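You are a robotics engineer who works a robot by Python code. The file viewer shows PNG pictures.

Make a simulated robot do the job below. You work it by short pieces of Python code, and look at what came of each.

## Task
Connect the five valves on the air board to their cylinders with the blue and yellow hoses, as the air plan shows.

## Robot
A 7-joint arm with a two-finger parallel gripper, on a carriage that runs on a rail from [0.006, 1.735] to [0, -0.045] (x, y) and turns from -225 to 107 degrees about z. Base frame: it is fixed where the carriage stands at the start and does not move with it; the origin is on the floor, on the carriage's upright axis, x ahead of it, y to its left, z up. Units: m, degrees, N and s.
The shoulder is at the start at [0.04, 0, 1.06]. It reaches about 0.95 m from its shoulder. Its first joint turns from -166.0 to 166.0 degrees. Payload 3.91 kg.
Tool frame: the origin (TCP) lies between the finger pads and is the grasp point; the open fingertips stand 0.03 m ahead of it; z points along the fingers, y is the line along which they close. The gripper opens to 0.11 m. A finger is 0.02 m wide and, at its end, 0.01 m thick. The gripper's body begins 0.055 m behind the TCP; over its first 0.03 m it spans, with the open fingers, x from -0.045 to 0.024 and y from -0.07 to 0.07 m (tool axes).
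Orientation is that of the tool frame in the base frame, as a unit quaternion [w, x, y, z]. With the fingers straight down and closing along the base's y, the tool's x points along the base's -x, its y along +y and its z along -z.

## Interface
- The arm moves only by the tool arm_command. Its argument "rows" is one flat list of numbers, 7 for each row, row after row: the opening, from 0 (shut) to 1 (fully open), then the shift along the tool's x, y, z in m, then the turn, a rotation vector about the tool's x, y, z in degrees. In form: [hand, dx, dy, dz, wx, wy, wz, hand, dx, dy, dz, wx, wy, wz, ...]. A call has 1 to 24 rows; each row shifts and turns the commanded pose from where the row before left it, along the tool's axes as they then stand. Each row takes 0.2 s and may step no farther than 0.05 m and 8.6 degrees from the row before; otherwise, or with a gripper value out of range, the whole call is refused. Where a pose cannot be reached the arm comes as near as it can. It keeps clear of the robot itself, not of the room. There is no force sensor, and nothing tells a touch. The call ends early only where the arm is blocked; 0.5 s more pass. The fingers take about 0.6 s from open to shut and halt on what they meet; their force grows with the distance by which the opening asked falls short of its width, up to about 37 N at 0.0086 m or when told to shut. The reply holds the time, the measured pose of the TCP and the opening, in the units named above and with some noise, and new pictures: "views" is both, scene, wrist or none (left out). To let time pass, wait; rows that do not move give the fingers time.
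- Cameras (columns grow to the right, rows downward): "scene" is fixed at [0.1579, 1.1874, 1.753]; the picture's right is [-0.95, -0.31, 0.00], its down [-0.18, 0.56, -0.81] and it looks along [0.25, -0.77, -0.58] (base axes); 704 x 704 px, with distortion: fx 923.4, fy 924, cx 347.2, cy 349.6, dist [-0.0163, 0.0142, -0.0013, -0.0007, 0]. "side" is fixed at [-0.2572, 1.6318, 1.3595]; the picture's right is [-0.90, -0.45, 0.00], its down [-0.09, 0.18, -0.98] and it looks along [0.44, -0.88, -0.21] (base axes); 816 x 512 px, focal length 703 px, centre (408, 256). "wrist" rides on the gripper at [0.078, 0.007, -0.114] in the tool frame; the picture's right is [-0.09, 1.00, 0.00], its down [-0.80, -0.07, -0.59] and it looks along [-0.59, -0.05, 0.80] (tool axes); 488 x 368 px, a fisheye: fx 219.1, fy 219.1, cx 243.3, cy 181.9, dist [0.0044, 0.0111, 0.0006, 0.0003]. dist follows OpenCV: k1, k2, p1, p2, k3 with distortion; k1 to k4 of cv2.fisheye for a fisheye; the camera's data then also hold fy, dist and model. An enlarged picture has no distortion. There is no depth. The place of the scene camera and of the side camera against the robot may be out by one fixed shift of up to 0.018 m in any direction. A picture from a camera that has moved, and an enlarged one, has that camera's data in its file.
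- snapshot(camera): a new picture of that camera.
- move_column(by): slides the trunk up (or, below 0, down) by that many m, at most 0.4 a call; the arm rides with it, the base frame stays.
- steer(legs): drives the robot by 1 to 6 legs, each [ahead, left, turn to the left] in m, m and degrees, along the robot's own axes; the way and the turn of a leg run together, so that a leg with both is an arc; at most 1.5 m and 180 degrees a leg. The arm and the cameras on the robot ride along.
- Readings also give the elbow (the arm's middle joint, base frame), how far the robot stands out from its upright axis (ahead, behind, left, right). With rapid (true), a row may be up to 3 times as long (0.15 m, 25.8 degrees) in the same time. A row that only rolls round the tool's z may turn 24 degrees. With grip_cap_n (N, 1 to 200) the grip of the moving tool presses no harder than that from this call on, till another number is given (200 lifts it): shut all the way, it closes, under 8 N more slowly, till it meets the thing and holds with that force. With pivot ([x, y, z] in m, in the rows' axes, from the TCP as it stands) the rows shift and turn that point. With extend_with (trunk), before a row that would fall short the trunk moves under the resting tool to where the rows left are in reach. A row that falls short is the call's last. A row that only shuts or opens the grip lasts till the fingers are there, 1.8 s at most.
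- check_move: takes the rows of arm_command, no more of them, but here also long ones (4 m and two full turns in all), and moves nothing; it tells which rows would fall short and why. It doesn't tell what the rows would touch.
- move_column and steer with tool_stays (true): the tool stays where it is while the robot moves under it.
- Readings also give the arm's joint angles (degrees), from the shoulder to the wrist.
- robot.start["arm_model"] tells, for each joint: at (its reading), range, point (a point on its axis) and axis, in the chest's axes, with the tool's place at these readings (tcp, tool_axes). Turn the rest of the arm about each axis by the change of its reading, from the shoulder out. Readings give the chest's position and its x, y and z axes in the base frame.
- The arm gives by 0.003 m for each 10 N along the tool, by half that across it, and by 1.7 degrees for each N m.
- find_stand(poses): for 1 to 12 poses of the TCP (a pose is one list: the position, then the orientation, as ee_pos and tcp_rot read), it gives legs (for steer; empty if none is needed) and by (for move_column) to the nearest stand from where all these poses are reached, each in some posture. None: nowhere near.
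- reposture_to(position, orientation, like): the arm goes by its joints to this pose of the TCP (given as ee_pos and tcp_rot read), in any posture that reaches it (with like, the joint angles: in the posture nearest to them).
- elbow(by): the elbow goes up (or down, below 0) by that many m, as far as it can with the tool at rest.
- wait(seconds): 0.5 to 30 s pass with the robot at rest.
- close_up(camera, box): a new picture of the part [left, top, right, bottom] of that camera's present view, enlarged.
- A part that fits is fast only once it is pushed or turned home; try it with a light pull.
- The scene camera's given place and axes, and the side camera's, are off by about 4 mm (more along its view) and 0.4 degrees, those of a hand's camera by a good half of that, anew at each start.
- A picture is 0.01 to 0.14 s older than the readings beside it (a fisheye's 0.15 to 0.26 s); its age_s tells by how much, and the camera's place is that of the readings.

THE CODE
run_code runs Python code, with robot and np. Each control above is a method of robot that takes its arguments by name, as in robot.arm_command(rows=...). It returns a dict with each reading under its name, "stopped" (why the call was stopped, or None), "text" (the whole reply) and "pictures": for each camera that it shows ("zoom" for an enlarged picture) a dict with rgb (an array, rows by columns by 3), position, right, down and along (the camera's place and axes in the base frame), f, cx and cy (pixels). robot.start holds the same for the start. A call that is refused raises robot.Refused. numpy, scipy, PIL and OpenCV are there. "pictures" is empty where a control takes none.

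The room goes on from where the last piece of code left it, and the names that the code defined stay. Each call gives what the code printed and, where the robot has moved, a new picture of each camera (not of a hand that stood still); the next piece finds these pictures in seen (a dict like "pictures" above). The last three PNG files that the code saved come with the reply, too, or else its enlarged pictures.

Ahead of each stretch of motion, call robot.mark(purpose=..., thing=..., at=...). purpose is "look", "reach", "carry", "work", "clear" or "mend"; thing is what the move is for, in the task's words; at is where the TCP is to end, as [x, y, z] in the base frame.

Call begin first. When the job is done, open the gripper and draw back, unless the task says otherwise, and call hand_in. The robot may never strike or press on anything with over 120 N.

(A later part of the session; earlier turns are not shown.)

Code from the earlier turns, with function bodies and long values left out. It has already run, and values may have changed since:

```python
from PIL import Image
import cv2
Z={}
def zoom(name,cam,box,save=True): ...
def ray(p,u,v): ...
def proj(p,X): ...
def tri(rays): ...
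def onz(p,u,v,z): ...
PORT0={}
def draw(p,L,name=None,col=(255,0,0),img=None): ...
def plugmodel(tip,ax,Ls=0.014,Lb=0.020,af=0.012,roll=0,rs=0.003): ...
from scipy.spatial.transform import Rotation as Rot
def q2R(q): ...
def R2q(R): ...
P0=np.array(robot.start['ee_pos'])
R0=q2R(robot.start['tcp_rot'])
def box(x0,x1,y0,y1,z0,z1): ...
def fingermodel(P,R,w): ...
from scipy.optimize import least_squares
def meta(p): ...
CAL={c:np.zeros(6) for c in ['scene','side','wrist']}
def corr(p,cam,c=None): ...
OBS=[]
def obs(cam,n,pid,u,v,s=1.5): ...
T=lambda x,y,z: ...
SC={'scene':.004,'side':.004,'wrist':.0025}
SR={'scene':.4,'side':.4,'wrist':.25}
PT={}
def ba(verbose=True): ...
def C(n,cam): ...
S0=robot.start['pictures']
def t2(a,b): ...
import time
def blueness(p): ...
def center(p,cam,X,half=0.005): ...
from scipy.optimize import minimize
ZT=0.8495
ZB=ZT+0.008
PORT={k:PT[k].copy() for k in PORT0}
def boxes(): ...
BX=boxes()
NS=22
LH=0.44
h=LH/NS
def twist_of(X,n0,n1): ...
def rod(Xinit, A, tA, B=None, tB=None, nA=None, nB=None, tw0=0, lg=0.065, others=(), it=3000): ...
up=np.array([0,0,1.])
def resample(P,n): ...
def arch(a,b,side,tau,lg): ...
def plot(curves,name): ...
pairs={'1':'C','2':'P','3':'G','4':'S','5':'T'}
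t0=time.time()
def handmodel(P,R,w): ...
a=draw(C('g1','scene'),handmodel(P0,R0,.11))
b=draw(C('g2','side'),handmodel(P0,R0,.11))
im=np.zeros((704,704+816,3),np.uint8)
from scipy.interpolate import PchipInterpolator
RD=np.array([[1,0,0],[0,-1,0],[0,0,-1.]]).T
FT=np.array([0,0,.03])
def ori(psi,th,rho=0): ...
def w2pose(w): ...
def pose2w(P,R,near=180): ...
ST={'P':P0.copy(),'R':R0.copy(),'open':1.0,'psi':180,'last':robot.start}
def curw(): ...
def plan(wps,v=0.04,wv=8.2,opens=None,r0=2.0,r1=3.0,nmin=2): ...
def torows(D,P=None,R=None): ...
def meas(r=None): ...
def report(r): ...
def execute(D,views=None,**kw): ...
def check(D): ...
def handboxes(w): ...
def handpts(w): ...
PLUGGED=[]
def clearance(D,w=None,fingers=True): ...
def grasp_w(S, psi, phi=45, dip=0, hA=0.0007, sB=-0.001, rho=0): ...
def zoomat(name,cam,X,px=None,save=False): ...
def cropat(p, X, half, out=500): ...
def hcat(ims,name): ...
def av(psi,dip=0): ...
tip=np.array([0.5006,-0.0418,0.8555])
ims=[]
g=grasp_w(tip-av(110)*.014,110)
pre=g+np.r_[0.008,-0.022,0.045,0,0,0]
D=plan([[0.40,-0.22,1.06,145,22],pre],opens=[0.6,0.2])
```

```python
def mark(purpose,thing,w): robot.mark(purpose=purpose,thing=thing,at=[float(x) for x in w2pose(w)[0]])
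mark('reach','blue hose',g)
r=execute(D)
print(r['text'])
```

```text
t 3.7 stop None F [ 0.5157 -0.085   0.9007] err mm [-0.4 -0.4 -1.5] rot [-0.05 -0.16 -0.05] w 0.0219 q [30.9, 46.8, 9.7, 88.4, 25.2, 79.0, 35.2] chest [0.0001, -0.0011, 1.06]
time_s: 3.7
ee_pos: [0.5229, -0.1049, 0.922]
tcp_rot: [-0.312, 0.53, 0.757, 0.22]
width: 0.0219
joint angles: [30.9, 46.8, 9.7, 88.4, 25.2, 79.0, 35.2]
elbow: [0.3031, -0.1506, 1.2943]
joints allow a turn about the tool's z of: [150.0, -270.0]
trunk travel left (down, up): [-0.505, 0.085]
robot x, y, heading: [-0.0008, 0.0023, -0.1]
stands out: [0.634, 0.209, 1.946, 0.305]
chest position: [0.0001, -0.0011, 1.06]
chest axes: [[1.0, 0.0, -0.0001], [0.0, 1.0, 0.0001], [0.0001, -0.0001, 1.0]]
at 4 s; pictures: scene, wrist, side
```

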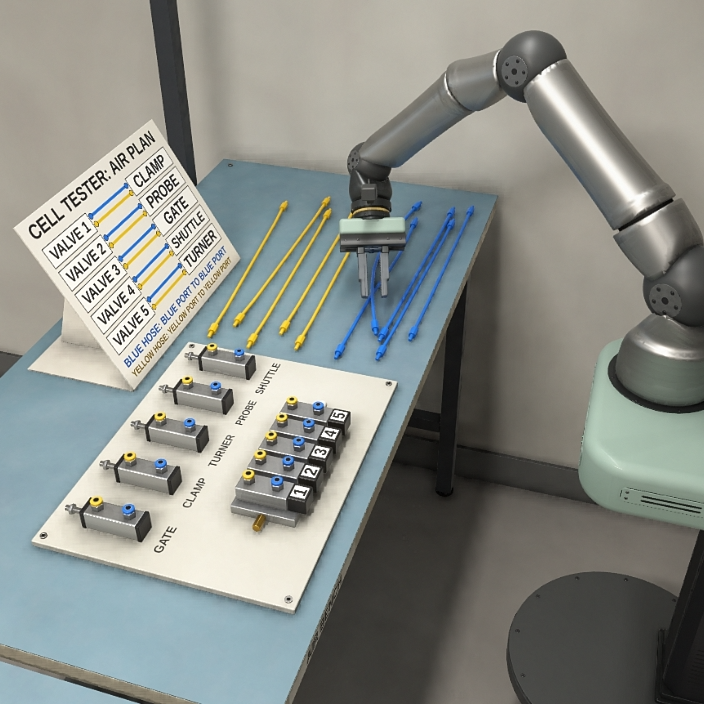

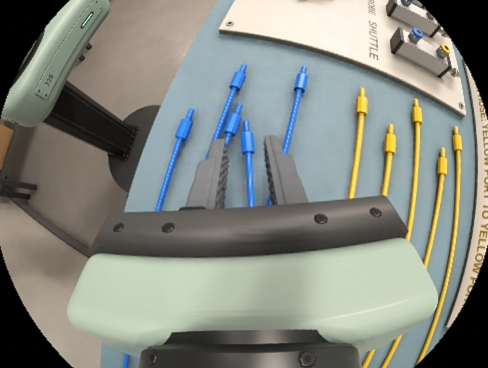

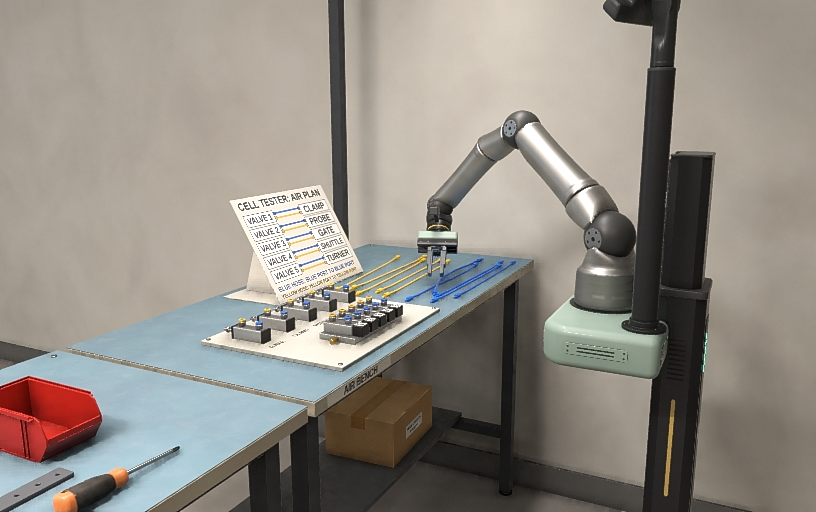

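```python
P1,R1=meas()
zoom('k1','wrist',[205,105,295,195],False);zoom('k2','wrist',[210,10,320,120],False);zoom('k3','wrist',[375,0,470,95],False);zoom('k4','wrist',[345,80,475,210],False)
Fp=P1+R1@FT
Z['k5']=cropat(zoom('t','scene',[315,235,432,352],False),Fp-CAL['scene'][:3]*0,0.04,600)
Z['k6']=cropat(zoom('t','side',[370,230,506,315],False),Fp,0.04,600)
def up2(p,k=1.5):
    q=dict(p);q['rgb']=cv2.resize(p['rgb'],None,fx=k,fy=k,interpolation=cv2.INTER_CUBIC);q['f']=p['f']*k;q['cx']=(p['cx']+.5)*k-.5;q['cy']=(p['cy']+.5)*k-.5;return q
def dots(p,ids):
    im=p['rgb'].copy()
    for k in ids:
        u=proj(p,PT[k])[0]
        if np.abs(u).max()<3000 and (PT[k]-p['position'])@p['along']>0: cv2.circle(im,tuple(np.round(u*16).astype(int)),40,(255,0,0),1,cv2.LINE_AA,4);print(k,np.round(u,1),end='; ')
    print();return im
for k in ['k1','k2','k3']: Z[k]=up2(Z[k])
hcat([draw(C('k1','wrist'),fingermodel(P1,R1,.0219)+plugmodel(tip,av(110))),dots(C('k2','wrist'),['tipB2','tipB5','screw'])],'a.png')
hcat([dots(C('k3','wrist'),['bS','yS','bP']),Z['k4']['rgb']],'b.png')
hcat([draw(C('k5','scene'),fingermodel(P1,R1,.0219)),draw(C('k6','side'),fingermodel(P1,R1,.0219))],'c.png')
```

```text
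tipB2 [236.2 434.4]; tipB5 [538. 430.]; screw [158.5 155.2]; 
bS [343.8 470.7]; yS [476.7 489.4]; bP [372.5 290.2];
at 4 s; pictures: a.png, b.png, c.png
```

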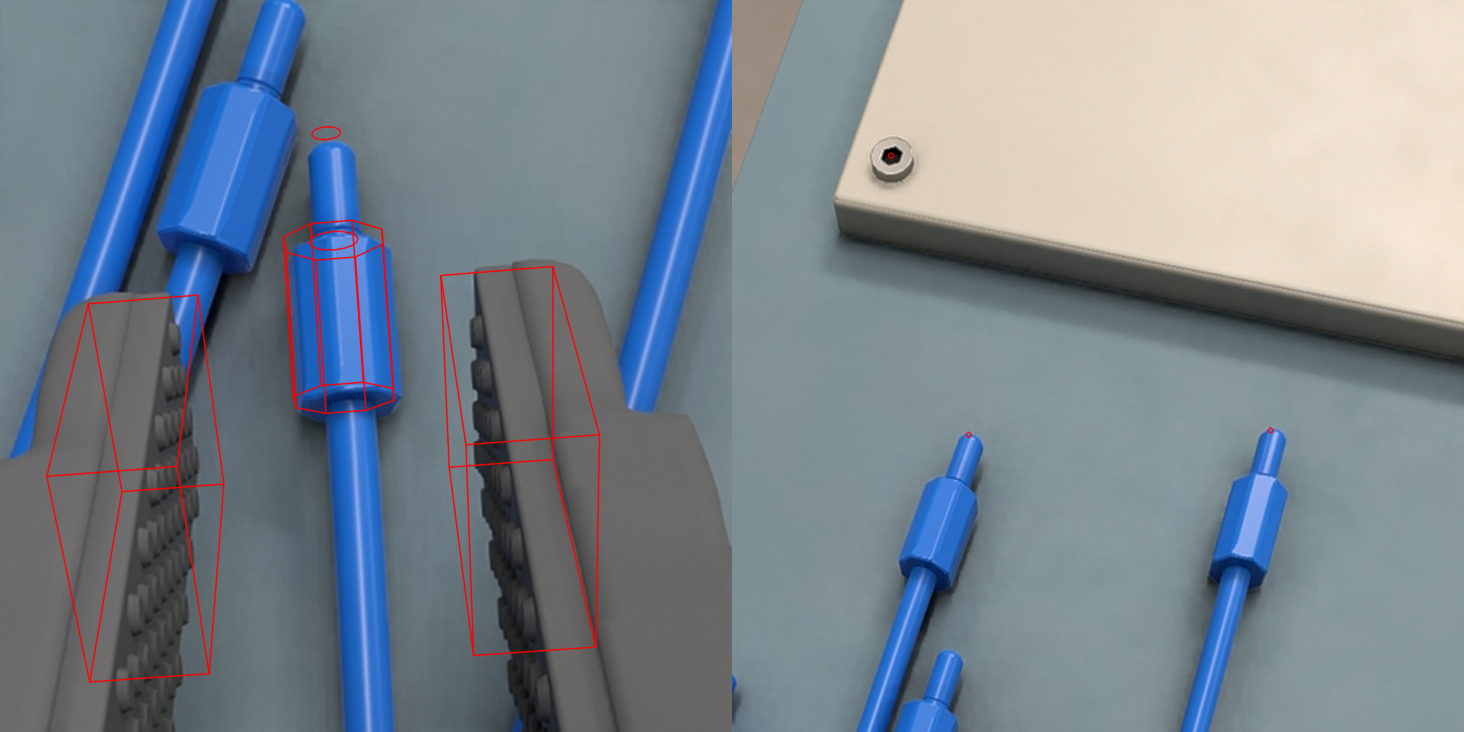

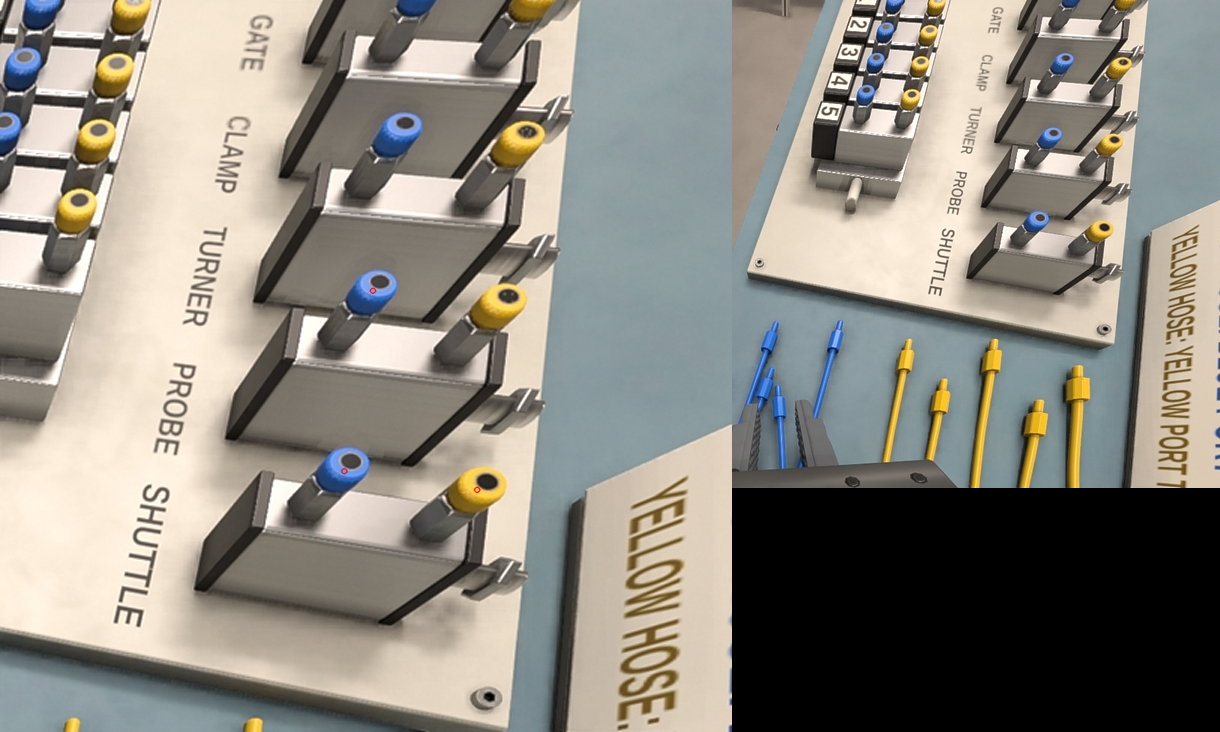

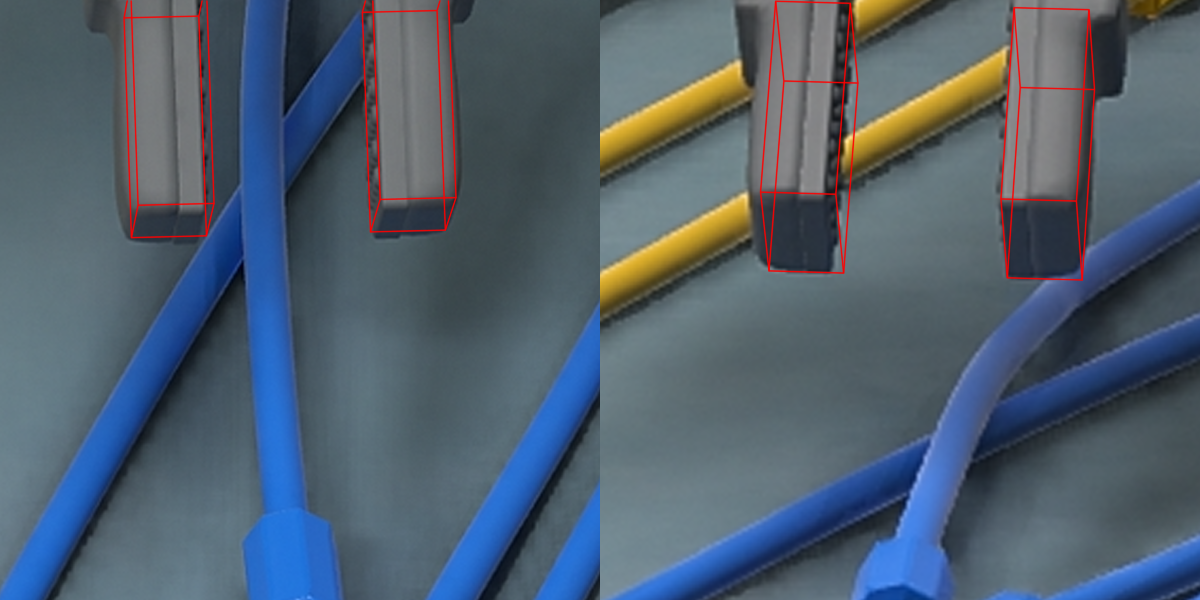

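```python
print(Z['k1']['age_s'])
def settle(s=0.5):
    r=robot.wait(seconds=s);ST['last']=r;report(r);return r
r=settle()
P1,R1=meas()
zoom('k1','wrist',[205,105,295,195],False);zoom('k2','wrist',[210,10,320,120],False);zoom('k3','wrist',[345,0,470,125],False)
for k in ['k1','k2','k3']: Z[k]=up2(Z[k])
hcat([draw(C('k1','wrist'),fingermodel(P1,R1,r['width'])+plugmodel(tip,av(110))),dots(C('k2','wrist'),['tipB2','tipB5','screw'])],'a.png')
hcat([dots(C('k3','wrist'),['bS','yS','bP','yP','bT','yT','y5','b5','y4','b4'])],'b.png')
print(meta(Z['k1']))
```

```text
0.232
t 4.2 stop None F [ 0.5156 -0.0847  0.901 ] err mm [-0.6 -0.1 -1.2] rot [ 0.18 -0.2  -0.1 ] w 0.0219 q [30.9, 46.8, 9.7, 88.4, 25.2, 79.0, 35.2] chest [0.0, -0.001, 1.06]
tipB2 [236.9 436.1]; tipB5 [538.5 431.9]; screw [159.4 157. ]; 
bS [384.  423.3]; yS [502.9 440. ]; bP [409.8 261.7]; yP [520.3 278.4]; bT [429.8 126.7]; yT [535.4 137.5]; y5 [145.5 188.1]; b5 [ 60.6 178.9]; y4 [162.  126.1]; b4 [ 79.4 117.1]; 
{'position': array([ 0.5375, -0.127 ,  1.0581]), 'right': array([ 0.9578,  0.2814, -0.0582]), 'down': array([ 0.2709, -0.9517, -0.1448]), 'along': array([-0.0962,  0.1229, -0.9877]), 'f': 1683.75, 'cx': 310.15, 'cy': 628.45, 'age_s': 0.241}
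at 4 s; pictures: scene, wrist, side, a.png, b.png
```

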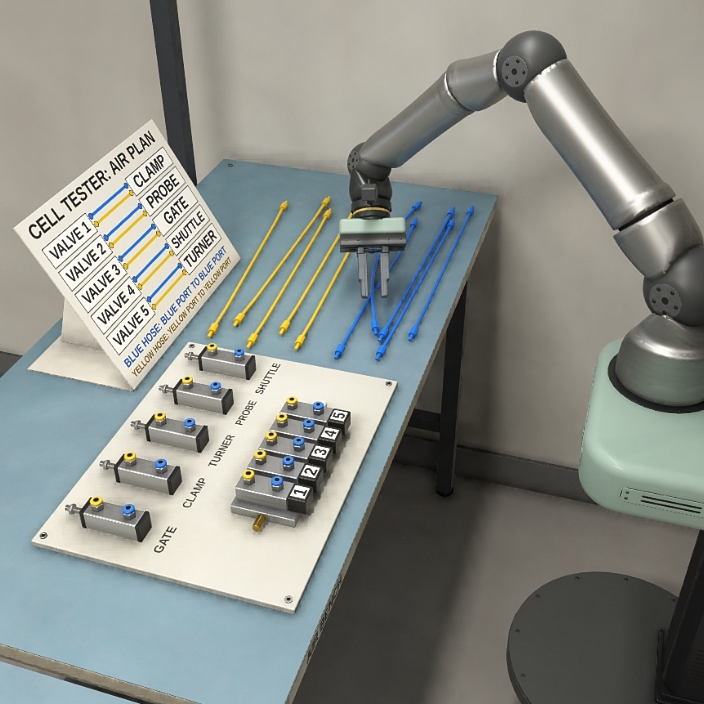

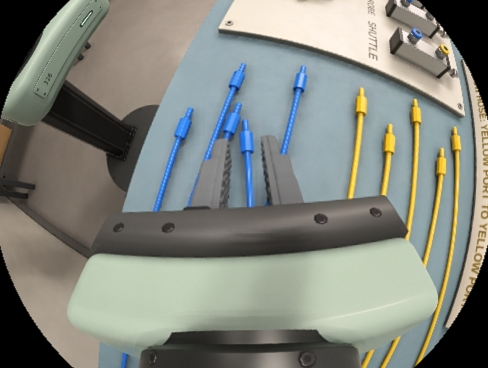

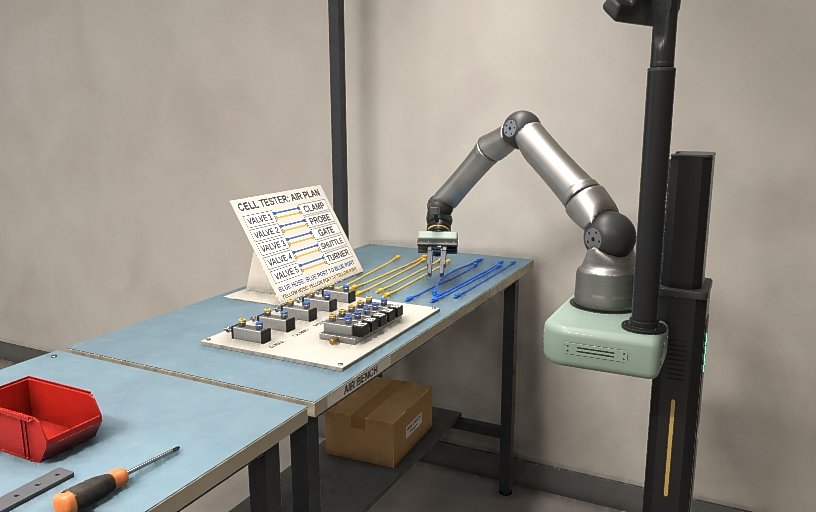

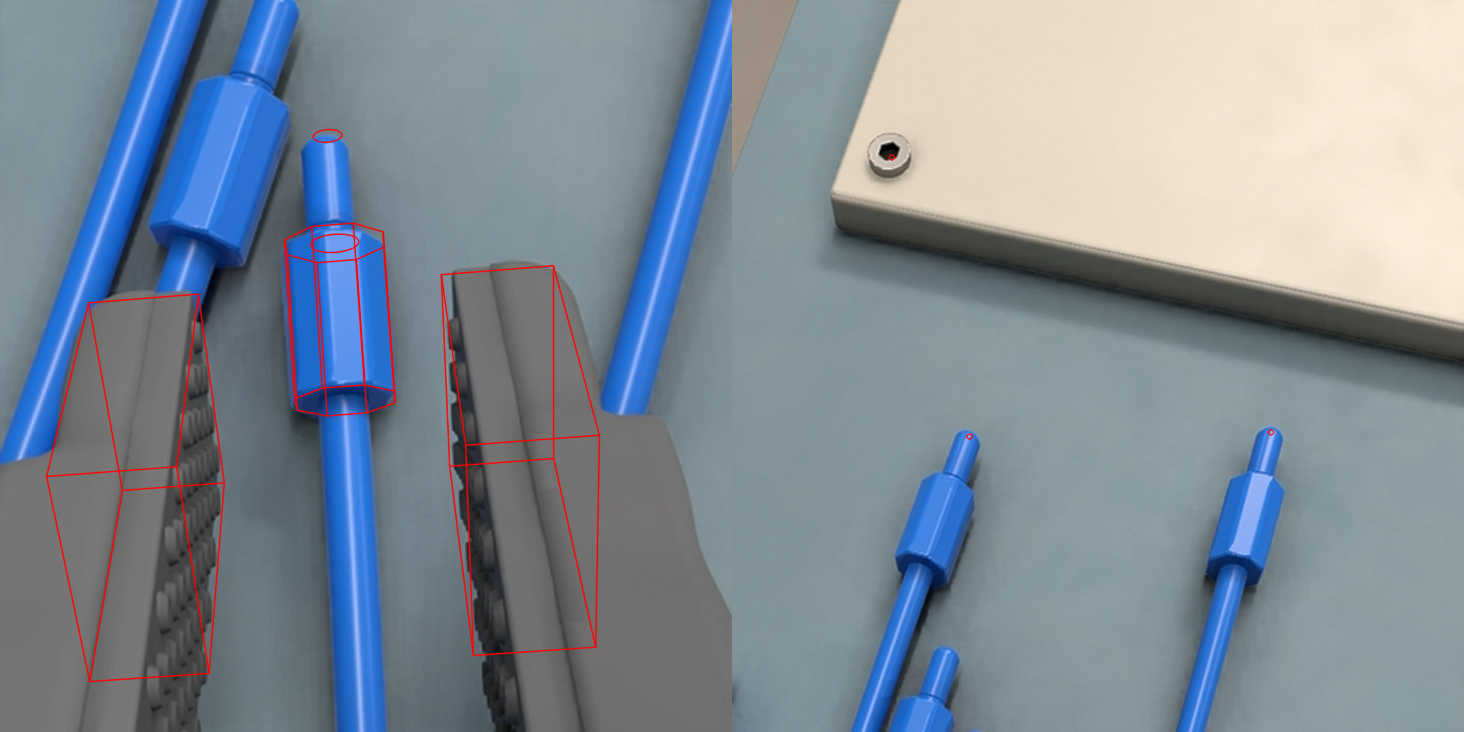

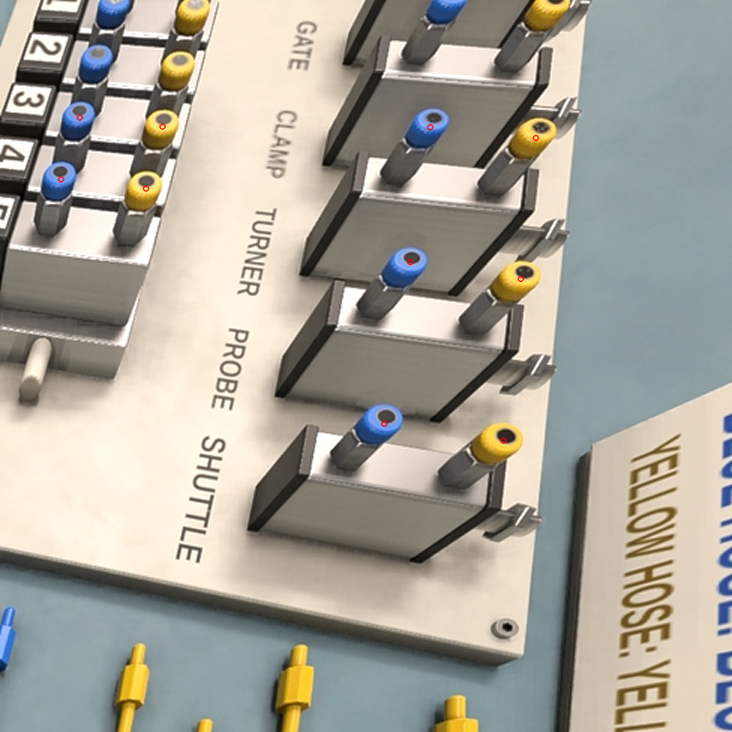

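```python
for i in range(3):
    s_=robot.snapshot(camera='wrist');print(s_['pictures']['wrist']['position'],s_['pictures']['wrist']['along'],s_.get('time_s'),s_.get('ee_pos'))
for k,uv in {'bS':(386.5,416.5),'yS':(506,435.5),'bP':(411.5,258),'yP':(524,271.5),'bT':(433,119),'yT':(540,127),'y5':(146,181.5),'b5':(61,172.5),'y4':(163,119),'b4':(80,110.5),'y3':(178,61),'b3':(97,53)}.items(): obs('wrist','k3',k,*uv,1.2)
obs('wrist','k2','screw',889-732,151,1.2);obs('wrist','k2','tipB2',967-732,433,2);obs('wrist','k2','tipB5',1271-732,430,2)
T1=lambda x,y,z:P1+R1@np.array([x,y,z])
# finger tip top corners (pad body edge); only their mean is used sideways
hw=.0219/2+.0005
TOOLOBS=[(meta(Z['k1']),P1,R1,[.01,-hw,.03],(197,293),2.5),(meta(Z['k1']),P1,R1,[.01,hw,.03],(453,270),2.5)]
for m,P,R,pt,uv,s in TOOLOBS: obs('wrist',m,P+R@np.array(pt),*uv,s)
obs('scene','k5',T1(.01,hw,.03),204,205,2.5);obs('scene','k5',T1(.01,-hw,.03),380,200,2.5);obs('scene','k5',T1(-.01,hw,.03),200,238,2.5);obs('scene','k5',T1(-.01,-hw,.03),377,234,2.5)
obs('side','k6',T1(.01,hw,.03),827-600,194,2.5);obs('side','k6',T1(.01,-hw,.03),1003-600,199,2.5);obs('side','k6',T1(-.01,hw,.03),834-600,271,2.5);obs('side','k6',T1(-.01,-hw,.03),1008-600,276,2.5)
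GRID=np.array([0.51,0.304,0.0,0.04,0.04,0.9085,0.1645,0.0,0.088,0.046,0.900])
def gridports(gp):
    x0,y0,yaw,pv,dv,zv,cx,cy,pc,dc,zc=gp;c,s=np.cos(yaw),np.sin(yaw);o={}
    f=lambda a,b,z:np.array([x0+c*a-s*b,y0+s*a+c*b,z])
    for i in range(5):
        o['b%d'%(i+1)]=f(0,(2-i)*pv,zv);o['y%d'%(i+1)]=f(dv,(2-i)*pv,zv)
        o['b'+'GCTPS'[i]]=f(cx,cy+(2-i)*pc,zc);o['y'+'GCTPS'[i]]=f(cx+dc,cy+(2-i)*pc,zc)
    return o
def ba(verbose=True):
    global GRID
    ids=sorted({o[2] for o in OBS if isinstance(o[2],str) and o[2] not in PORT0})
    for i in ids:
        if i not in PT: PT[i]=tri([ray(corr(o[1],o[0]),*o[3]) for o in OBS if isinstance(o[2],str) and o[2]==i])[0]
    cams=['scene','side','wrist'];groups={}
    for o in OBS: groups.setdefault((o[0],o[1]['f'],o[1]['cx'],o[1]['cy'],tuple(o[1]['position']),isinstance(o[2],str)),[]).append(o)
    wp=sorted({k[4] for k in groups if k[0]=='wrist' and k[5]});n0=32;n1=n0+6*len(wp)
    def res(x,full=False):
        Cc={c:x[6*i:6*i+6] for i,c in enumerate(cams)}; sh=x[18:21]; pts=dict(zip(ids,x[n1:].reshape(-1,3)));pts.update(gridports(x[21:32]))
        nz=dict(zip(wp,x[n0:n1].reshape(-1,6)));r=[];info=[]
        for key,g in groups.items():
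            q=corr(g[0][1],key[0],Cc[key[0]])
            if key[0]=='wrist' and key[5]:
                n=nz[key[4]];M=Rot.from_rotvec(n[3:]).as_matrix();tc=q['position']+q['along']*.135
                q['position']=tc+n[:3]+M@(q['position']-tc)
                for a in ['right','down','along']: q[a]=M@q[a]
            e=proj(q,[pts[o[2]] if isinstance(o[2],str) else o[2] for o in g])-np.array([o[3] for o in g])
            r+=list((e/np.array([o[4] for o in g])[:,None]).ravel())
            if full: info+=[(o[0],o[2],ee,o[4]) for o,ee in zip(g,e)]
        for c in cams:
            r+=list((Cc[c][:3]-(0 if c=='wrist' else sh))/SC[c])+list(Cc[c][3:]/np.radians(SR[c])*1.3)
        r+=list(sh/.012)
        r+=list((x[n0:n1].reshape(-1,6)/np.r_[[.0002]*3,[.0015]*3]).ravel())
        return info if full else np.array(r)
    x0=np.concatenate([CAL[c] for c in cams]+[np.zeros(3),GRID,np.zeros(6*len(wp))]+[PT[i] for i in ids])
    s=least_squares(res,x0,x_scale=1e-3,loss='soft_l1')
    for i,c in enumerate(cams): CAL[c]=s.x[6*i:6*i+6]
    GRID=s.x[21:32];PT.update(dict(zip(ids,s.x[n1:].reshape(-1,3))));PT.update(gridports(GRID));PORT.update(gridports(GRID))
    sg=np.sqrt(np.diag(np.linalg.inv(s.jac.T@s.jac)))
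    if verbose:
        for c in cams: print(c,CAL[c][:3]*1000,np.degrees(CAL[c][3:]))
        print('cost',s.cost,len(s.fun));print('grid',GRID*1000,'\n sd',sg[21:32]*1000)
        for c,i,e,sg_ in res(s.x,True):
            if np.abs(e).max()>2.5*sg_: print('  ',c,i,e)
ba()
for k in PT:
    if k not in PORT: print(k,PT[k])
```

```text
[ 0.5375 -0.127   1.0581] [-0.0962  0.1229 -0.9877] None None
[ 0.5375 -0.127   1.0581] [-0.0962  0.1229 -0.9877] None None
[ 0.5375 -0.127   1.0581] [-0.0962  0.1229 -0.9877] None None
scene [ -0.1826  -7.2073 -10.0662] [-0.2048 -0.0405  0.3076]
side [ 0.816  -5.2148 -8.6585] [-0.031  -0.1101  0.0388]
wrist [-2.0232 -0.2582  5.5971] [ 0.0675  0.076  -0.0301]
cost 28.476079982679128 257
grid [509.4895 304.072   -3.4652  40.0589  39.7993 909.7114 163.9521  -0.1601  88.1011  45.9311 901.4451] 
 sd [0.6505 0.5405 1.6915 0.0961 0.1748 0.3693 0.2931 0.3413 0.1306 0.1844 0.3846]
farB1 [ 0.4361 -0.5449  0.8568]
farB4 [ 0.544  -0.5332  0.8565]
screw [0.4425 0.086  0.8608]
tipB1 [ 0.4416 -0.0418  0.8557]
tipB2 [0.4788 0.0253 0.8555]
tipB5 [0.5437 0.0419 0.8555]
at 4 s; pictures: none, as the robot has not moved
```

```python
ZT=0.8498;ZB=ZT+.008;BX=boxes()
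def colmask(rgb,col):
    im=rgb.astype(float);s=im.sum(2)+10
    if col=='b': return np.clip(((im[...,2]-im[...,0])/s-0.13)/0.14,0,1)
    return np.clip((((im[...,0]+im[...,1])/2-im[...,2])/s-0.12)/0.16,0,1)
def plugsil(tip,a,u=None,roll=0):
    a=a/np.linalg.norm(a)
    if u is None: u=up if abs(a[2])<.9 else np.array([0,1.,0])
    s=np.cross(a,u);s/=np.linalg.norm(s);u=np.cross(s,a)
    ring=lambda d,r,n,o:tip-a*d+r*(np.cos(o+2*np.pi*np.arange(n)/n)[:,None]*s+np.sin(o+2*np.pi*np.arange(n)/n)[:,None]*u)
    R8=.006/np.cos(np.pi/8)
    return [np.vstack([ring(0,.0015,16,0),ring(.0005,.0023,16,0),ring(.0018,.0029,16,0),ring(.014,.0029,16,0)]),np.vstack([ring(.014,R8,8,np.pi/8+roll),ring(.034,R8,8,np.pi/8+roll)]),np.vstack([ring(.034,.003,12,0),ring(.040,.003,12,0)])]
def hulls(p,parts): return [cv2.convexHull(proj(p,x).astype(np.float32))[:,0] for x in parts]
def sdist(H,pts):
    out=np.full(len(pts),1e9)
    for h_ in H:
        a=h_.astype(float);b=np.roll(a,-1,0);e=b-a;L=(e*e).sum(1)+1e-12
        t=np.clip(((pts[:,None]-a)*e).sum(2)/L,0,1);d=np.linalg.norm(pts[:,None]-a-t[...,None]*e,axis=2).min(1)
        cr=e[None,:,0]*(pts[:,None,1]-a[None,:,1])-e[None,:,1]*(pts[:,None,0]-a[None,:,0]);ins=(cr>=0).all(1)|(cr<=0).all(1)
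        out=np.minimum(out,np.where(ins,-d,d))
    return out
def edgepts(p,col):
    m=cv2.GaussianBlur(colmask(p['rgb'],col),(0,0),1.0)
    cs_,_=cv2.findContours((cv2.resize(m,None,fx=2,fy=2)>.5).astype(np.uint8),cv2.RETR_LIST,cv2.CHAIN_APPROX_NONE)
    E=(np.concatenate([c[::4,0] for c in cs_ if len(c)>30]).astype(float)+.5)/2-.5
    H,W=m.shape;return E[(E[:,0]>2)&(E[:,1]>2)&(E[:,0]<W-3)&(E[:,1]<H-3)]
def occl(p,P,R,w):
    return hulls(p,[np.array([[x,y,z] for x in b[:2] for y in b[2:4] for z in b[4:]])@R.T+P for b in handboxes(w)[:4]])
def fitplug(views,col,posefn,x0,prior,gates=(.003,.0015,.0008),occ=None,name=None,parts=(0,1,2)):
    x=np.array(x0,float);E=[edgepts(p,col) for p in views]
    if occ is not None: E=[e[sdist(occl(p,*occ),e)>0.0008*p['f']/np.linalg.norm(occ[0]-p['position'])] for e,p in zip(E,views)]
    for gate in gates:
        tip,a,u,roll=posefn(x);mm=[np.linalg.norm(tip-p['position'])/p['f'] for p in views];sel=[]
        for e,p,k in zip(E,views,mm):
            S=plugsil(tip,a,u,roll);H=hulls(p,S);d=sdist(H,e)*k;dp=sdist([H[i] for i in parts],e)*k
            hb=hulls(p,[plugsil(tip-a*.006,a,u,roll)[2]]);sel.append(e[(np.abs(d)<gate)&(dp<d+1e-4)&(sdist(hb,e)*k>gate)])
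        def res(x):
            S=plugsil(*posefn(x[:-len(views)]));r=[(sdist(hulls(p,S),e)*k-b)/.00025/np.sqrt(max(len(e),40)/40) for e,p,k,b in zip(sel,views,mm,x[-len(views):])]
            return np.concatenate(r+[(x[:-len(views)]-x0)/prior,x[-len(views):]/.00015])
        sc_=np.r_[np.minimum(prior,[.001 if q<.03 else 1 for q in prior]),[.0002]*len(views)]
        xs=np.r_[x,np.zeros(len(views))]
        s=least_squares(lambda z:res(xs+z*sc_),np.zeros(len(xs)),loss='cauchy',f_scale=0.7,diff_step=None,jac=lambda z:np.stack([(res(xs+(z+.03*e)*sc_)-res(xs+(z-.03*e)*sc_))/.06 for e in np.eye(len(z))],1),max_nfev=15)
        x=(xs+s.x*sc_)[:-len(views)]
    ims=[]
    for e,p in zip(sel,views):
        im=p['rgb'].copy()
        for h_ in hulls(p,plugsil(*posefn(x))): cv2.polylines(im,[np.round(h_*16).astype(np.int32)],True,(255,0,0),1,cv2.LINE_AA,4)
        for q in e[::3]: cv2.circle(im,tuple(np.round(q).astype(int)),1,(0,255,0),-1)
        ims.append(im)
    if name: hcat(ims,name)
    sd_=np.sqrt(np.diag(np.linalg.inv(s.jac.T@s.jac)))[:len(x)]*sc_[:len(x)]
    return x,sd_
def zoomat(name,cam,X,px=None,save=False):
    base=robot.snapshot(camera=cam)['pictures'][cam] if cam=='wrist' else S0[cam]
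    c=proj(corr(base,cam),X)[0];H,W=base['rgb'].shape[:2]
    px=px or W/6; hw=px/2; hh=hw*(H/W if cam=='side' else 1)
    c=np.clip(c,[hw,hh],[W-hw,H-hh])
    zoom(name,cam,[int(c[0]-hw),int(c[1]-hh),int(c[0]+hw),int(c[1]+hh)],save); Z[name]['cam']=cam
    return C(name,cam)
def look(X,cams=('wrist','scene','side'),half=.028,out=480): return [cropat(zoomat('t_'+c,c,X),X,half,out) for c in cams]
freepose=lambda x:(x[:3]+av(x[3],x[4])*.024,av(x[3],x[4]),None,np.radians(x[5]))
def fitfree(cen,psi,col,dip=0,cams=('wrist','scene','side'),zs=.002,name='a.png',gates=(.003,.0015,.0008),occ=True):
    V=look(np.array(cen)+av(psi,dip)*.007,cams)
    x,sd_=fitplug(V,col,freepose,np.r_[cen,psi,dip,0],np.array([.005,.005,zs,10,6,10]),name=name,gates=gates,occ=(*meas(),ST['last']['width']) if occ else None)
    print('plug centre',x[:3],'psi,dip,roll',x[3:],'sd',sd_[:3]*1000,sd_[3:]);return x
xB=fitfree(tip-av(110)*.024,110,'b')
```

```text
plug centre [ 0.5086 -0.0648  0.8562] psi,dip,roll [110.6583   5.2242  -1.329 ] sd [0.0513 0.1056 0.1224] [0.1756 0.4927 1.2828]
at 4 s; pictures: a.png
```

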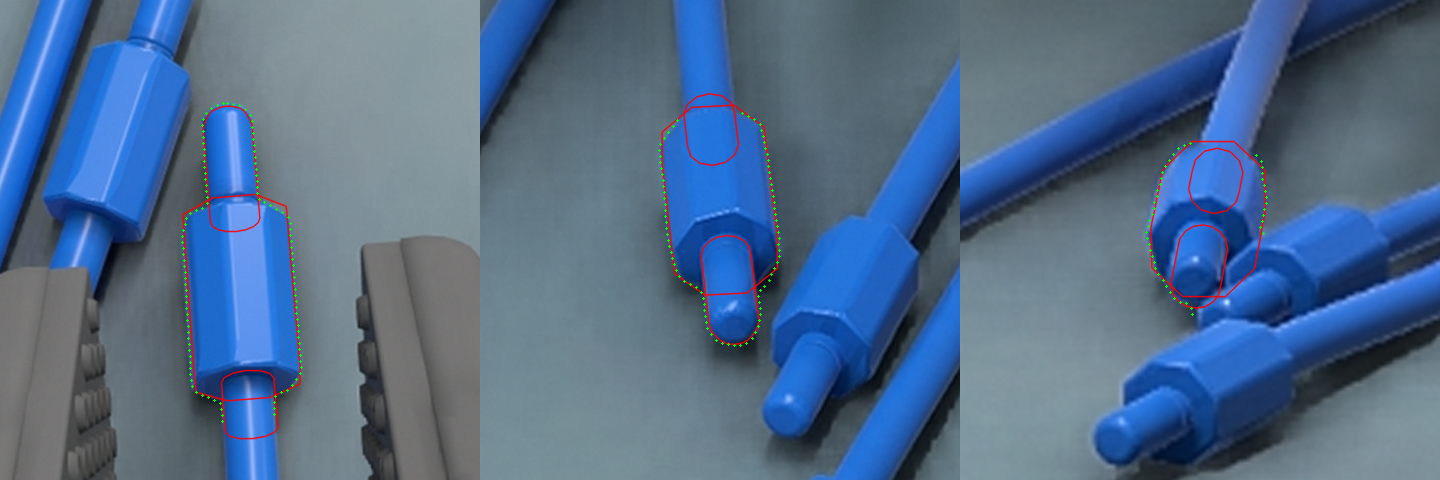

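```python
ERR=np.array([-0.5,-0.2,-1.3])*1e-3
def comp(w,e=None): 
    w=np.array(w,float).copy();w[:3]-=ERR if e is None else e;return w
def grip(o,n=1):
    r=robot.arm_command(rows=[float(o),0,0,0,0,0,0]*n);ST['open']=o;ST['last']=r;report(r);return r
Sb=xB[:3]+av(110)*.010;Sb[2]=ZT+.006
g=grasp_w(Sb+np.array([.0005,0,0]),109.5,45)
print(g)
D=plan([comp(g)+np.r_[0.001,-0.003,0.016,0,0,0],comp(g)],v=0.015,opens=[0.155,0.155],r0=1.5,r1=3)
print(len(D),clearance(D+np.r_[ERR,0,0,0,0]))
r=execute(D)
V=look(xB[:3]);hcat([v['rgb'] for v in V],'a.png')
```

```text
[  0.5084  -0.063    0.8576 109.5     45.       0.    ]
6 {'fingers': (0.7, 5), 'body': (39.6, 5), 'cam': (131.5, 5)}
t 5.7 stop None F [ 0.5079 -0.0619  0.8587] err mm [-0.9  1.  -0.2] rot [ 0.09 -0.29 -0.06] w 0.0174 q [29.7, 49.4, 10.0, 92.0, 26.4, 72.7, 33.6] chest [-0.0001, -0.001, 1.0601]
at 6 s; pictures: scene, wrist, side, a.png
```

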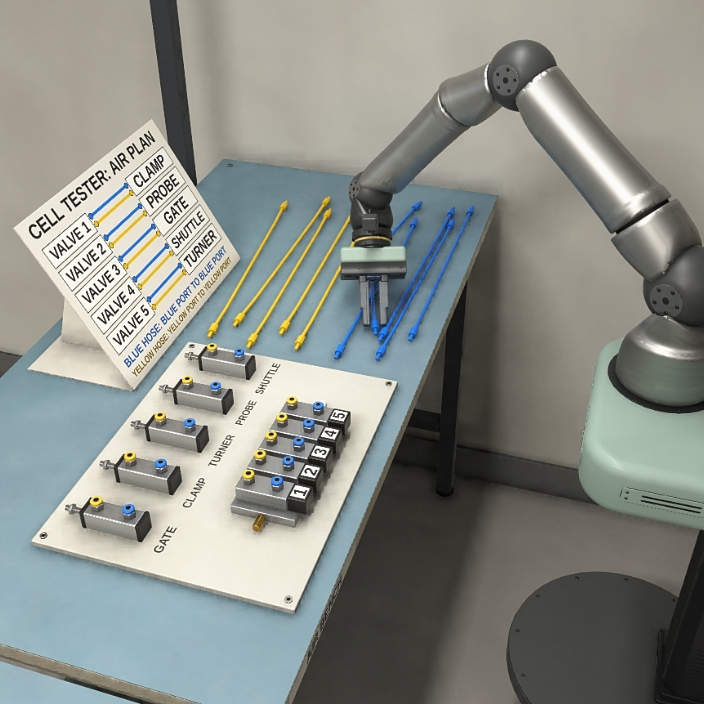

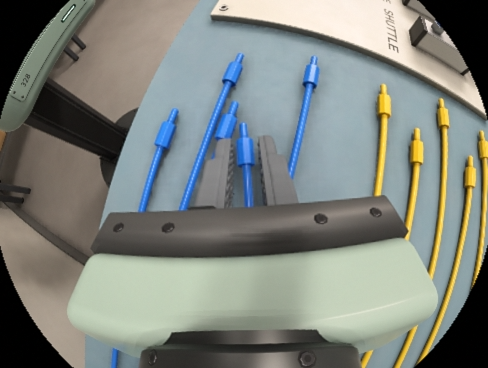

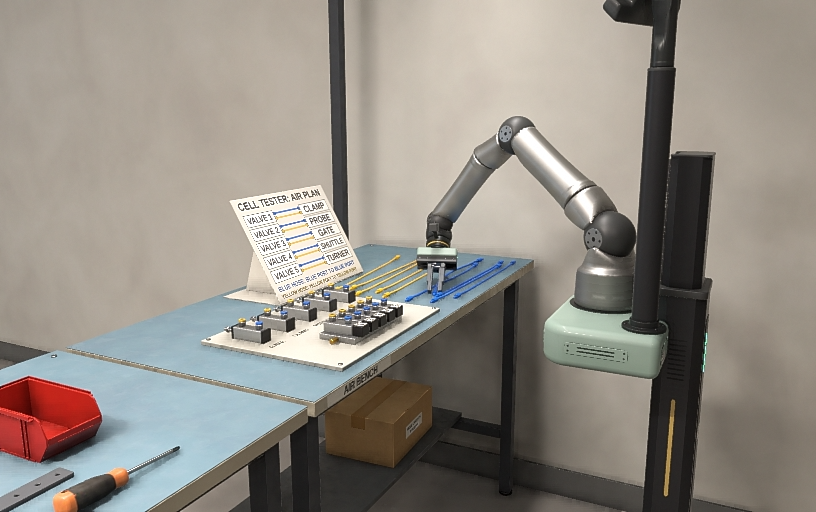

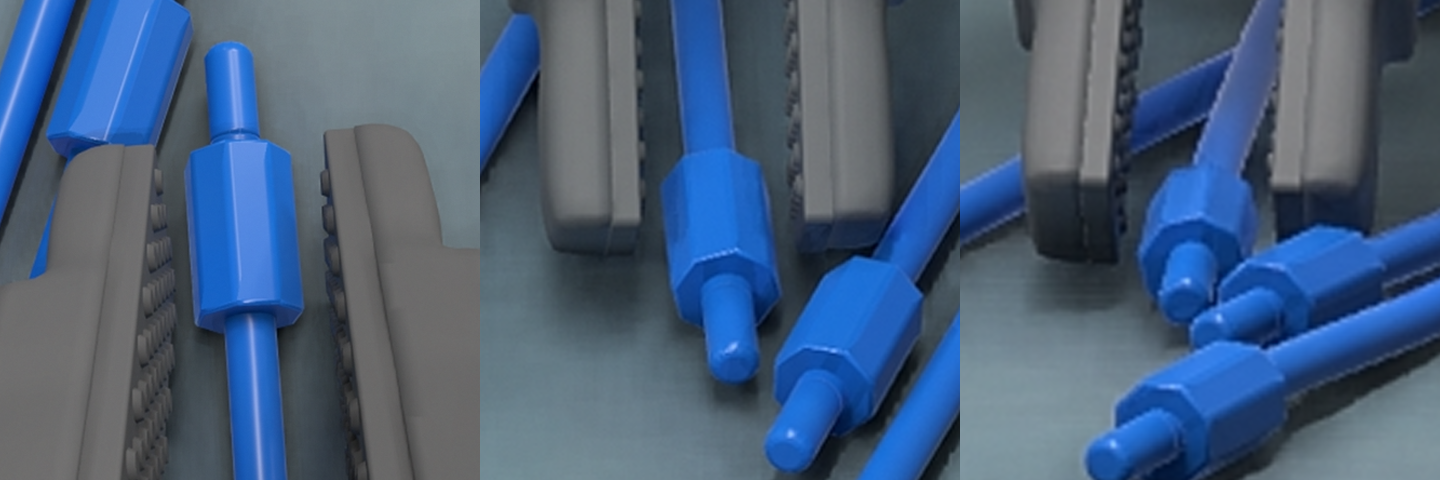

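```python
w=curw()+np.r_[0.0003,-0.0009,-0.0008,0,0,0]
D=np.array([np.r_[w,0.155],np.r_[w,0.155],np.r_[w,0.0]])
r=execute(D); r=settle()
def inhandpose(P,R):
    def f(x):
        ph=np.radians(x[3]);a=np.array([np.sin(ph),np.radians(x[4]),np.cos(ph)]);a/=np.linalg.norm(a);u=np.array([np.cos(ph),0,-np.sin(ph)])
        return P+R@(x[:3]+a*.024),R@a,R@u,np.radians(x[5])
    return f
P,R=meas()
IH=np.r_[R.T@(np.r_[xB[:2],ZT+.006]-P),45,0,0];print('expected',IH);IH[1]=0
def fithand(col,cams=('wrist','scene','side'),prior=(.001,.001,.001,3,1,3),name='a.png',gates=(.002,.001,.0007),x0=None,parts=(0,1,2)):
    P,R=meas();f=inhandpose(P,R);x0=IH if x0 is None else x0;t,a,_,_=f(x0)
    V=look(t-a*.012,cams)
    x,sd_=fitplug(V,col,f,x0,np.array(prior),gates=gates,occ=(P,R,ST['last']['width']),name=name,parts=parts)
    t,a,_,_=f(x);print('in hand',x[:3]*1000,x[3:],'sd',sd_[:3]*1000,sd_[3:],'tip',t,'axis',a);return x
x=fithand('b')
```

```text
t 6.8 stop None F [ 0.5087 -0.0643  0.8572] err mm [-0.4 -0.5 -0.9] rot [ 0.09 -0.29 -0.06] w 0.0115 q [29.8, 49.6, 9.9, 91.9, 26.3, 72.7, 33.6] chest [0.0, -0.001, 1.06]
t 7.3 stop None F [ 0.5087 -0.0643  0.8572] err mm [-0.4 -0.5 -0.9] rot [ 0.09 -0.29 -0.06] w 0.0115 q [29.8, 49.6, 9.9, 91.9, 26.3, 72.7, 33.6] chest [0.0, -0.001, 1.06]
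expected [-0.0013 -0.0003  0.0306 45.      0.      0.    ]
in hand [-1.0527  0.0394 30.3183] [41.4518 -1.3359 -3.2201] sd [0.1128 0.0561 0.0919] [0.479  0.186  2.2162] tip [ 0.5005 -0.0423  0.8547] axis [-0.3537  0.9333 -0.0622]
at 7 s; pictures: scene, wrist, side, a.png
```

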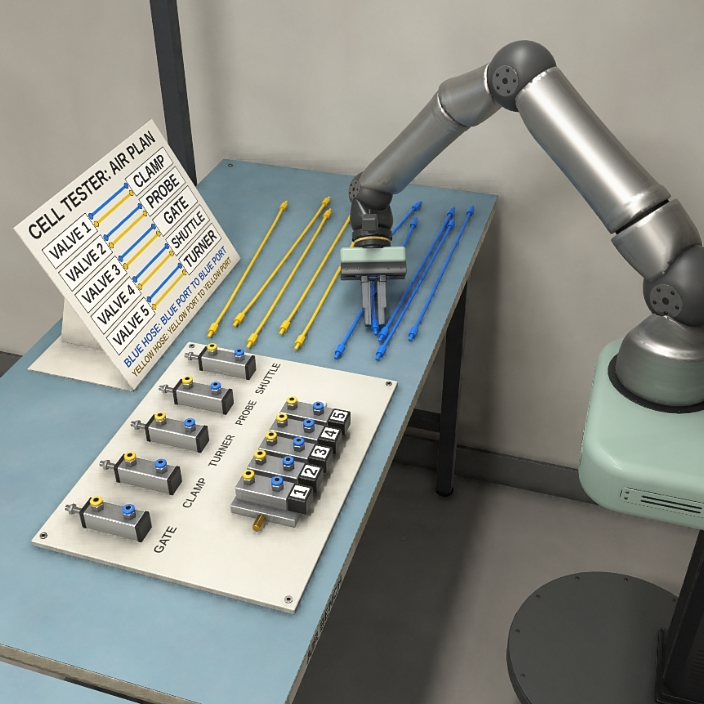

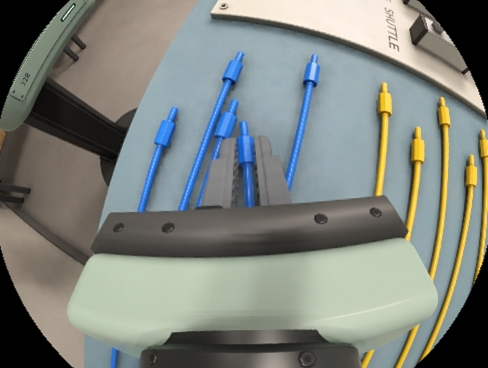

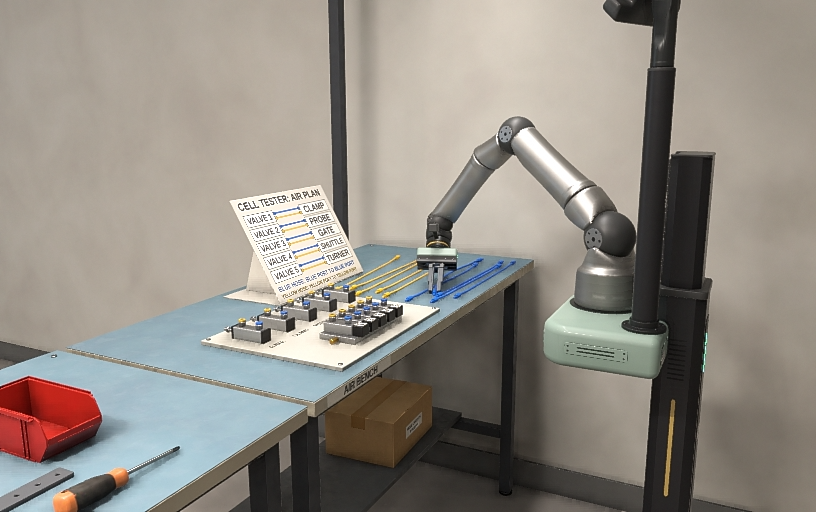

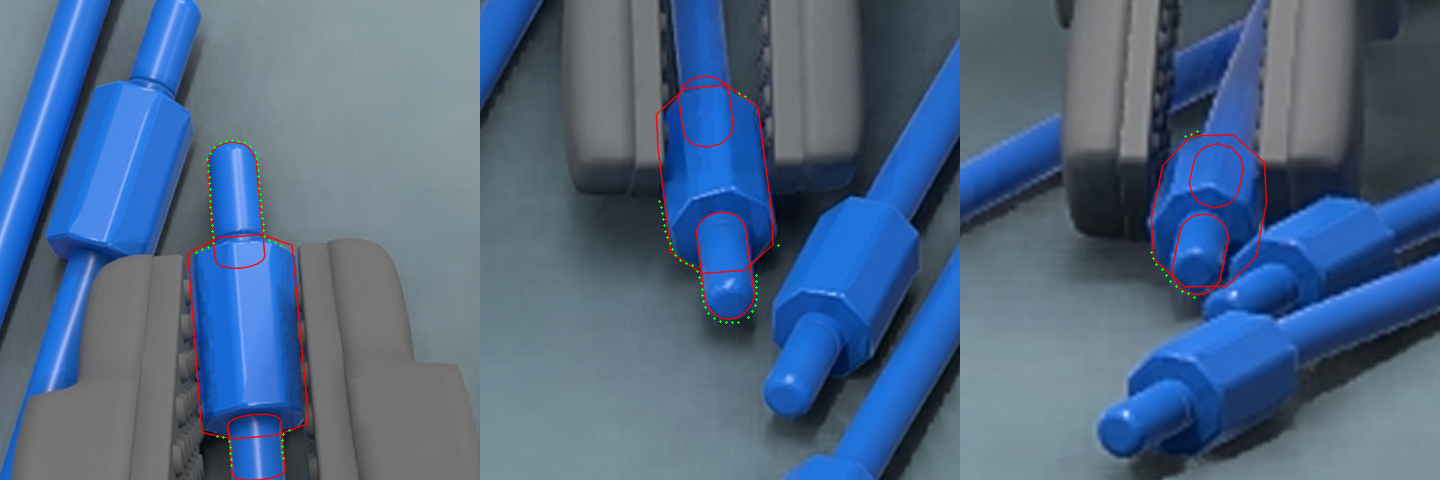

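```python
IH=np.r_[x[:3],43,-1,0]
def insert_w(Q,psi,IH,depth=0):
    # waypoint that puts the stem tip 'depth' below the point Q with the plug upright
    ph=np.radians(IH[3]);a=np.array([np.sin(ph),np.radians(IH[4]),np.cos(ph)]);a/=np.linalg.norm(a)
    R=ori(psi,-IH[3]);ax=np.cross(R@a,-up);R=Rot.from_rotvec(ax).as_matrix()@R
    P=np.array(Q)-up*depth-R@(IH[:3]+a*.024);return pose2w(P,R,psi)
hov=insert_w(PORT['bG'],90,IH,-0.006);print(hov)
mark('carry','blue hose',hov)
D=plan([[0.509,-0.06,0.89,109.5,41],[0.555,-0.04,0.97,102,3],[0.605,-0.02,1.0,92,-40]],v=0.03,wv=8)
print(len(D),check(D),clearance(D[2:]))
r=execute(D)
```

```text
[  0.674    0.4805   0.931   89.0678 -42.9919  -1.367 ]
15 every row is in reach {'fingers': (53.6, 0), 'body': (106.0, 0), 'cam': (141.2, 12)}
t 10.8 stop None F [ 0.6041 -0.0193  0.9996] err mm [-0.9  0.7 -0.4] rot [-0.2   0.01  0.41] w 0.0115 q [-25.5, 36.8, -17.7, 87.9, -32.1, 66.6, 113.7] chest [0.0001, -0.0011, 1.0607]
at 11 s; pictures: scene, wrist, side
```

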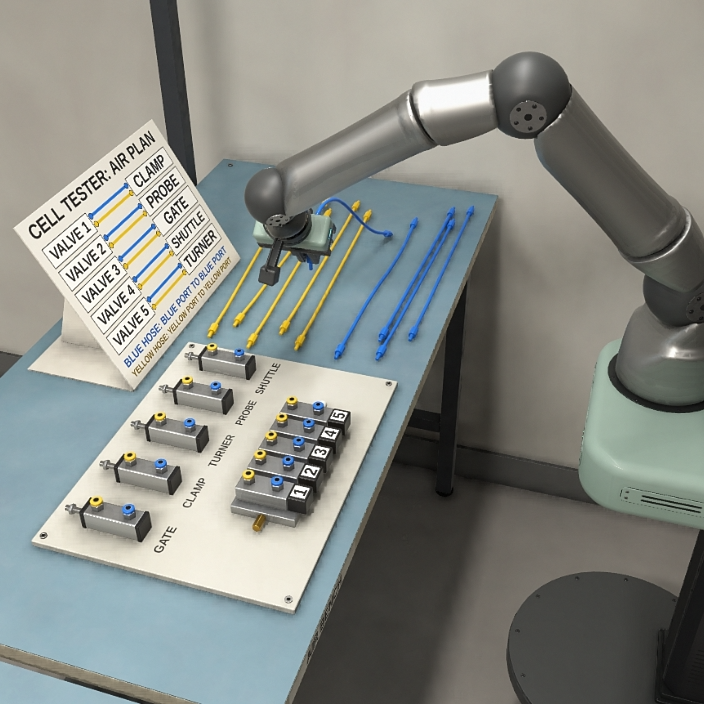

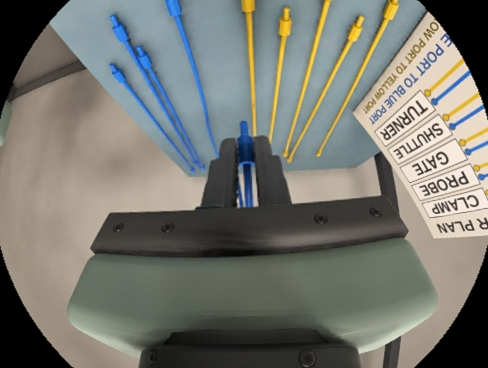

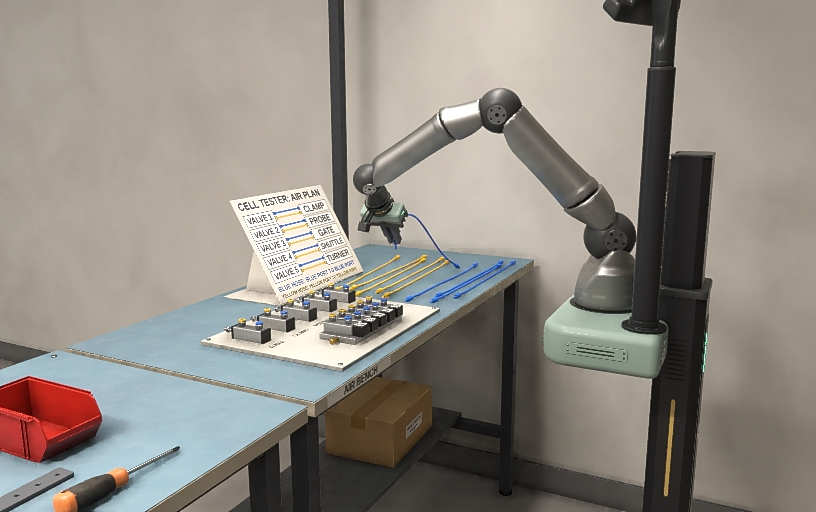

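```python
r=settle();P,R=meas()
zoom('s1','side',[350,190,490,280],False);zoom('s2','scene',[280,170,420,310],False)
t,a,_,_=inhandpose(P,R)(IH);A=t-a*.034
def freerod(A,tA,d,lg):
    s=np.linspace(0,1,60)[:,None];E=A+d*.33;E[2]=ZT+.004
    Pp=(1-s)**3*A+3*(1-s)**2*s*(A+tA*.15)+3*(1-s)*s*s*(E-d*.15)+s**3*E
    return rod(resample(Pp,NS+1)[0][1:],A,tA,lg=lg)[0]
d=np.array([-0.05,-0.33,0]);d/=np.linalg.norm(d)
im1=Z['s1']['rgb'].copy();im2=Z['s2']['rgb'].copy()
for lg,col in [(0.05,(255,0,0)),(0.065,(0,255,0)),(0.08,(255,0,255))]:
    X=freerod(A,-a,d,lg);print(lg,X[-1],X[:,2].max()-A[2])
    draw(C('s1','side'),[X],col=col,img=im1);draw(C('s2','scene'),[X],col=col,img=im2)
hcat([im1,im2],'a.png')
zoom('k7','wrist',[95,0,215,120],False);zoom('k8','wrist',[205,100,290,185],False);Z['k7']=up2(Z['k7']);Z['k8']=up2(Z['k8'])
hcat([dots(C('k7','wrist'),['tipB1','tipB2','tipB5','farB1']),draw(C('k8','wrist'),plugmodel(t,a))],'b.png')
```

```text
t 11.4 stop None F [ 0.6039 -0.0193  0.9994] err mm [-1.1  0.7 -0.6] rot [-0.05  0.01  0.41] w 0.0115 q [-25.4, 36.8, -17.7, 87.9, -32.0, 66.6, 113.7] chest [0.0, -0.001, 1.0607]
0.05 [ 0.7238 -0.3298  0.852 ] 0.013131278842931415
0.065 [ 0.7296 -0.3375  0.8524] 0.016387152385866965
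0.08 [ 0.7295 -0.3432  0.8526] 0.02399881705172091
tipB1 [245.2 453.5]; tipB2 [167.9 152.8]; tipB5 [430.   10.8]; farB1 [632.9 906.4];
at 11 s; pictures: scene, wrist, side, a.png, b.png
```

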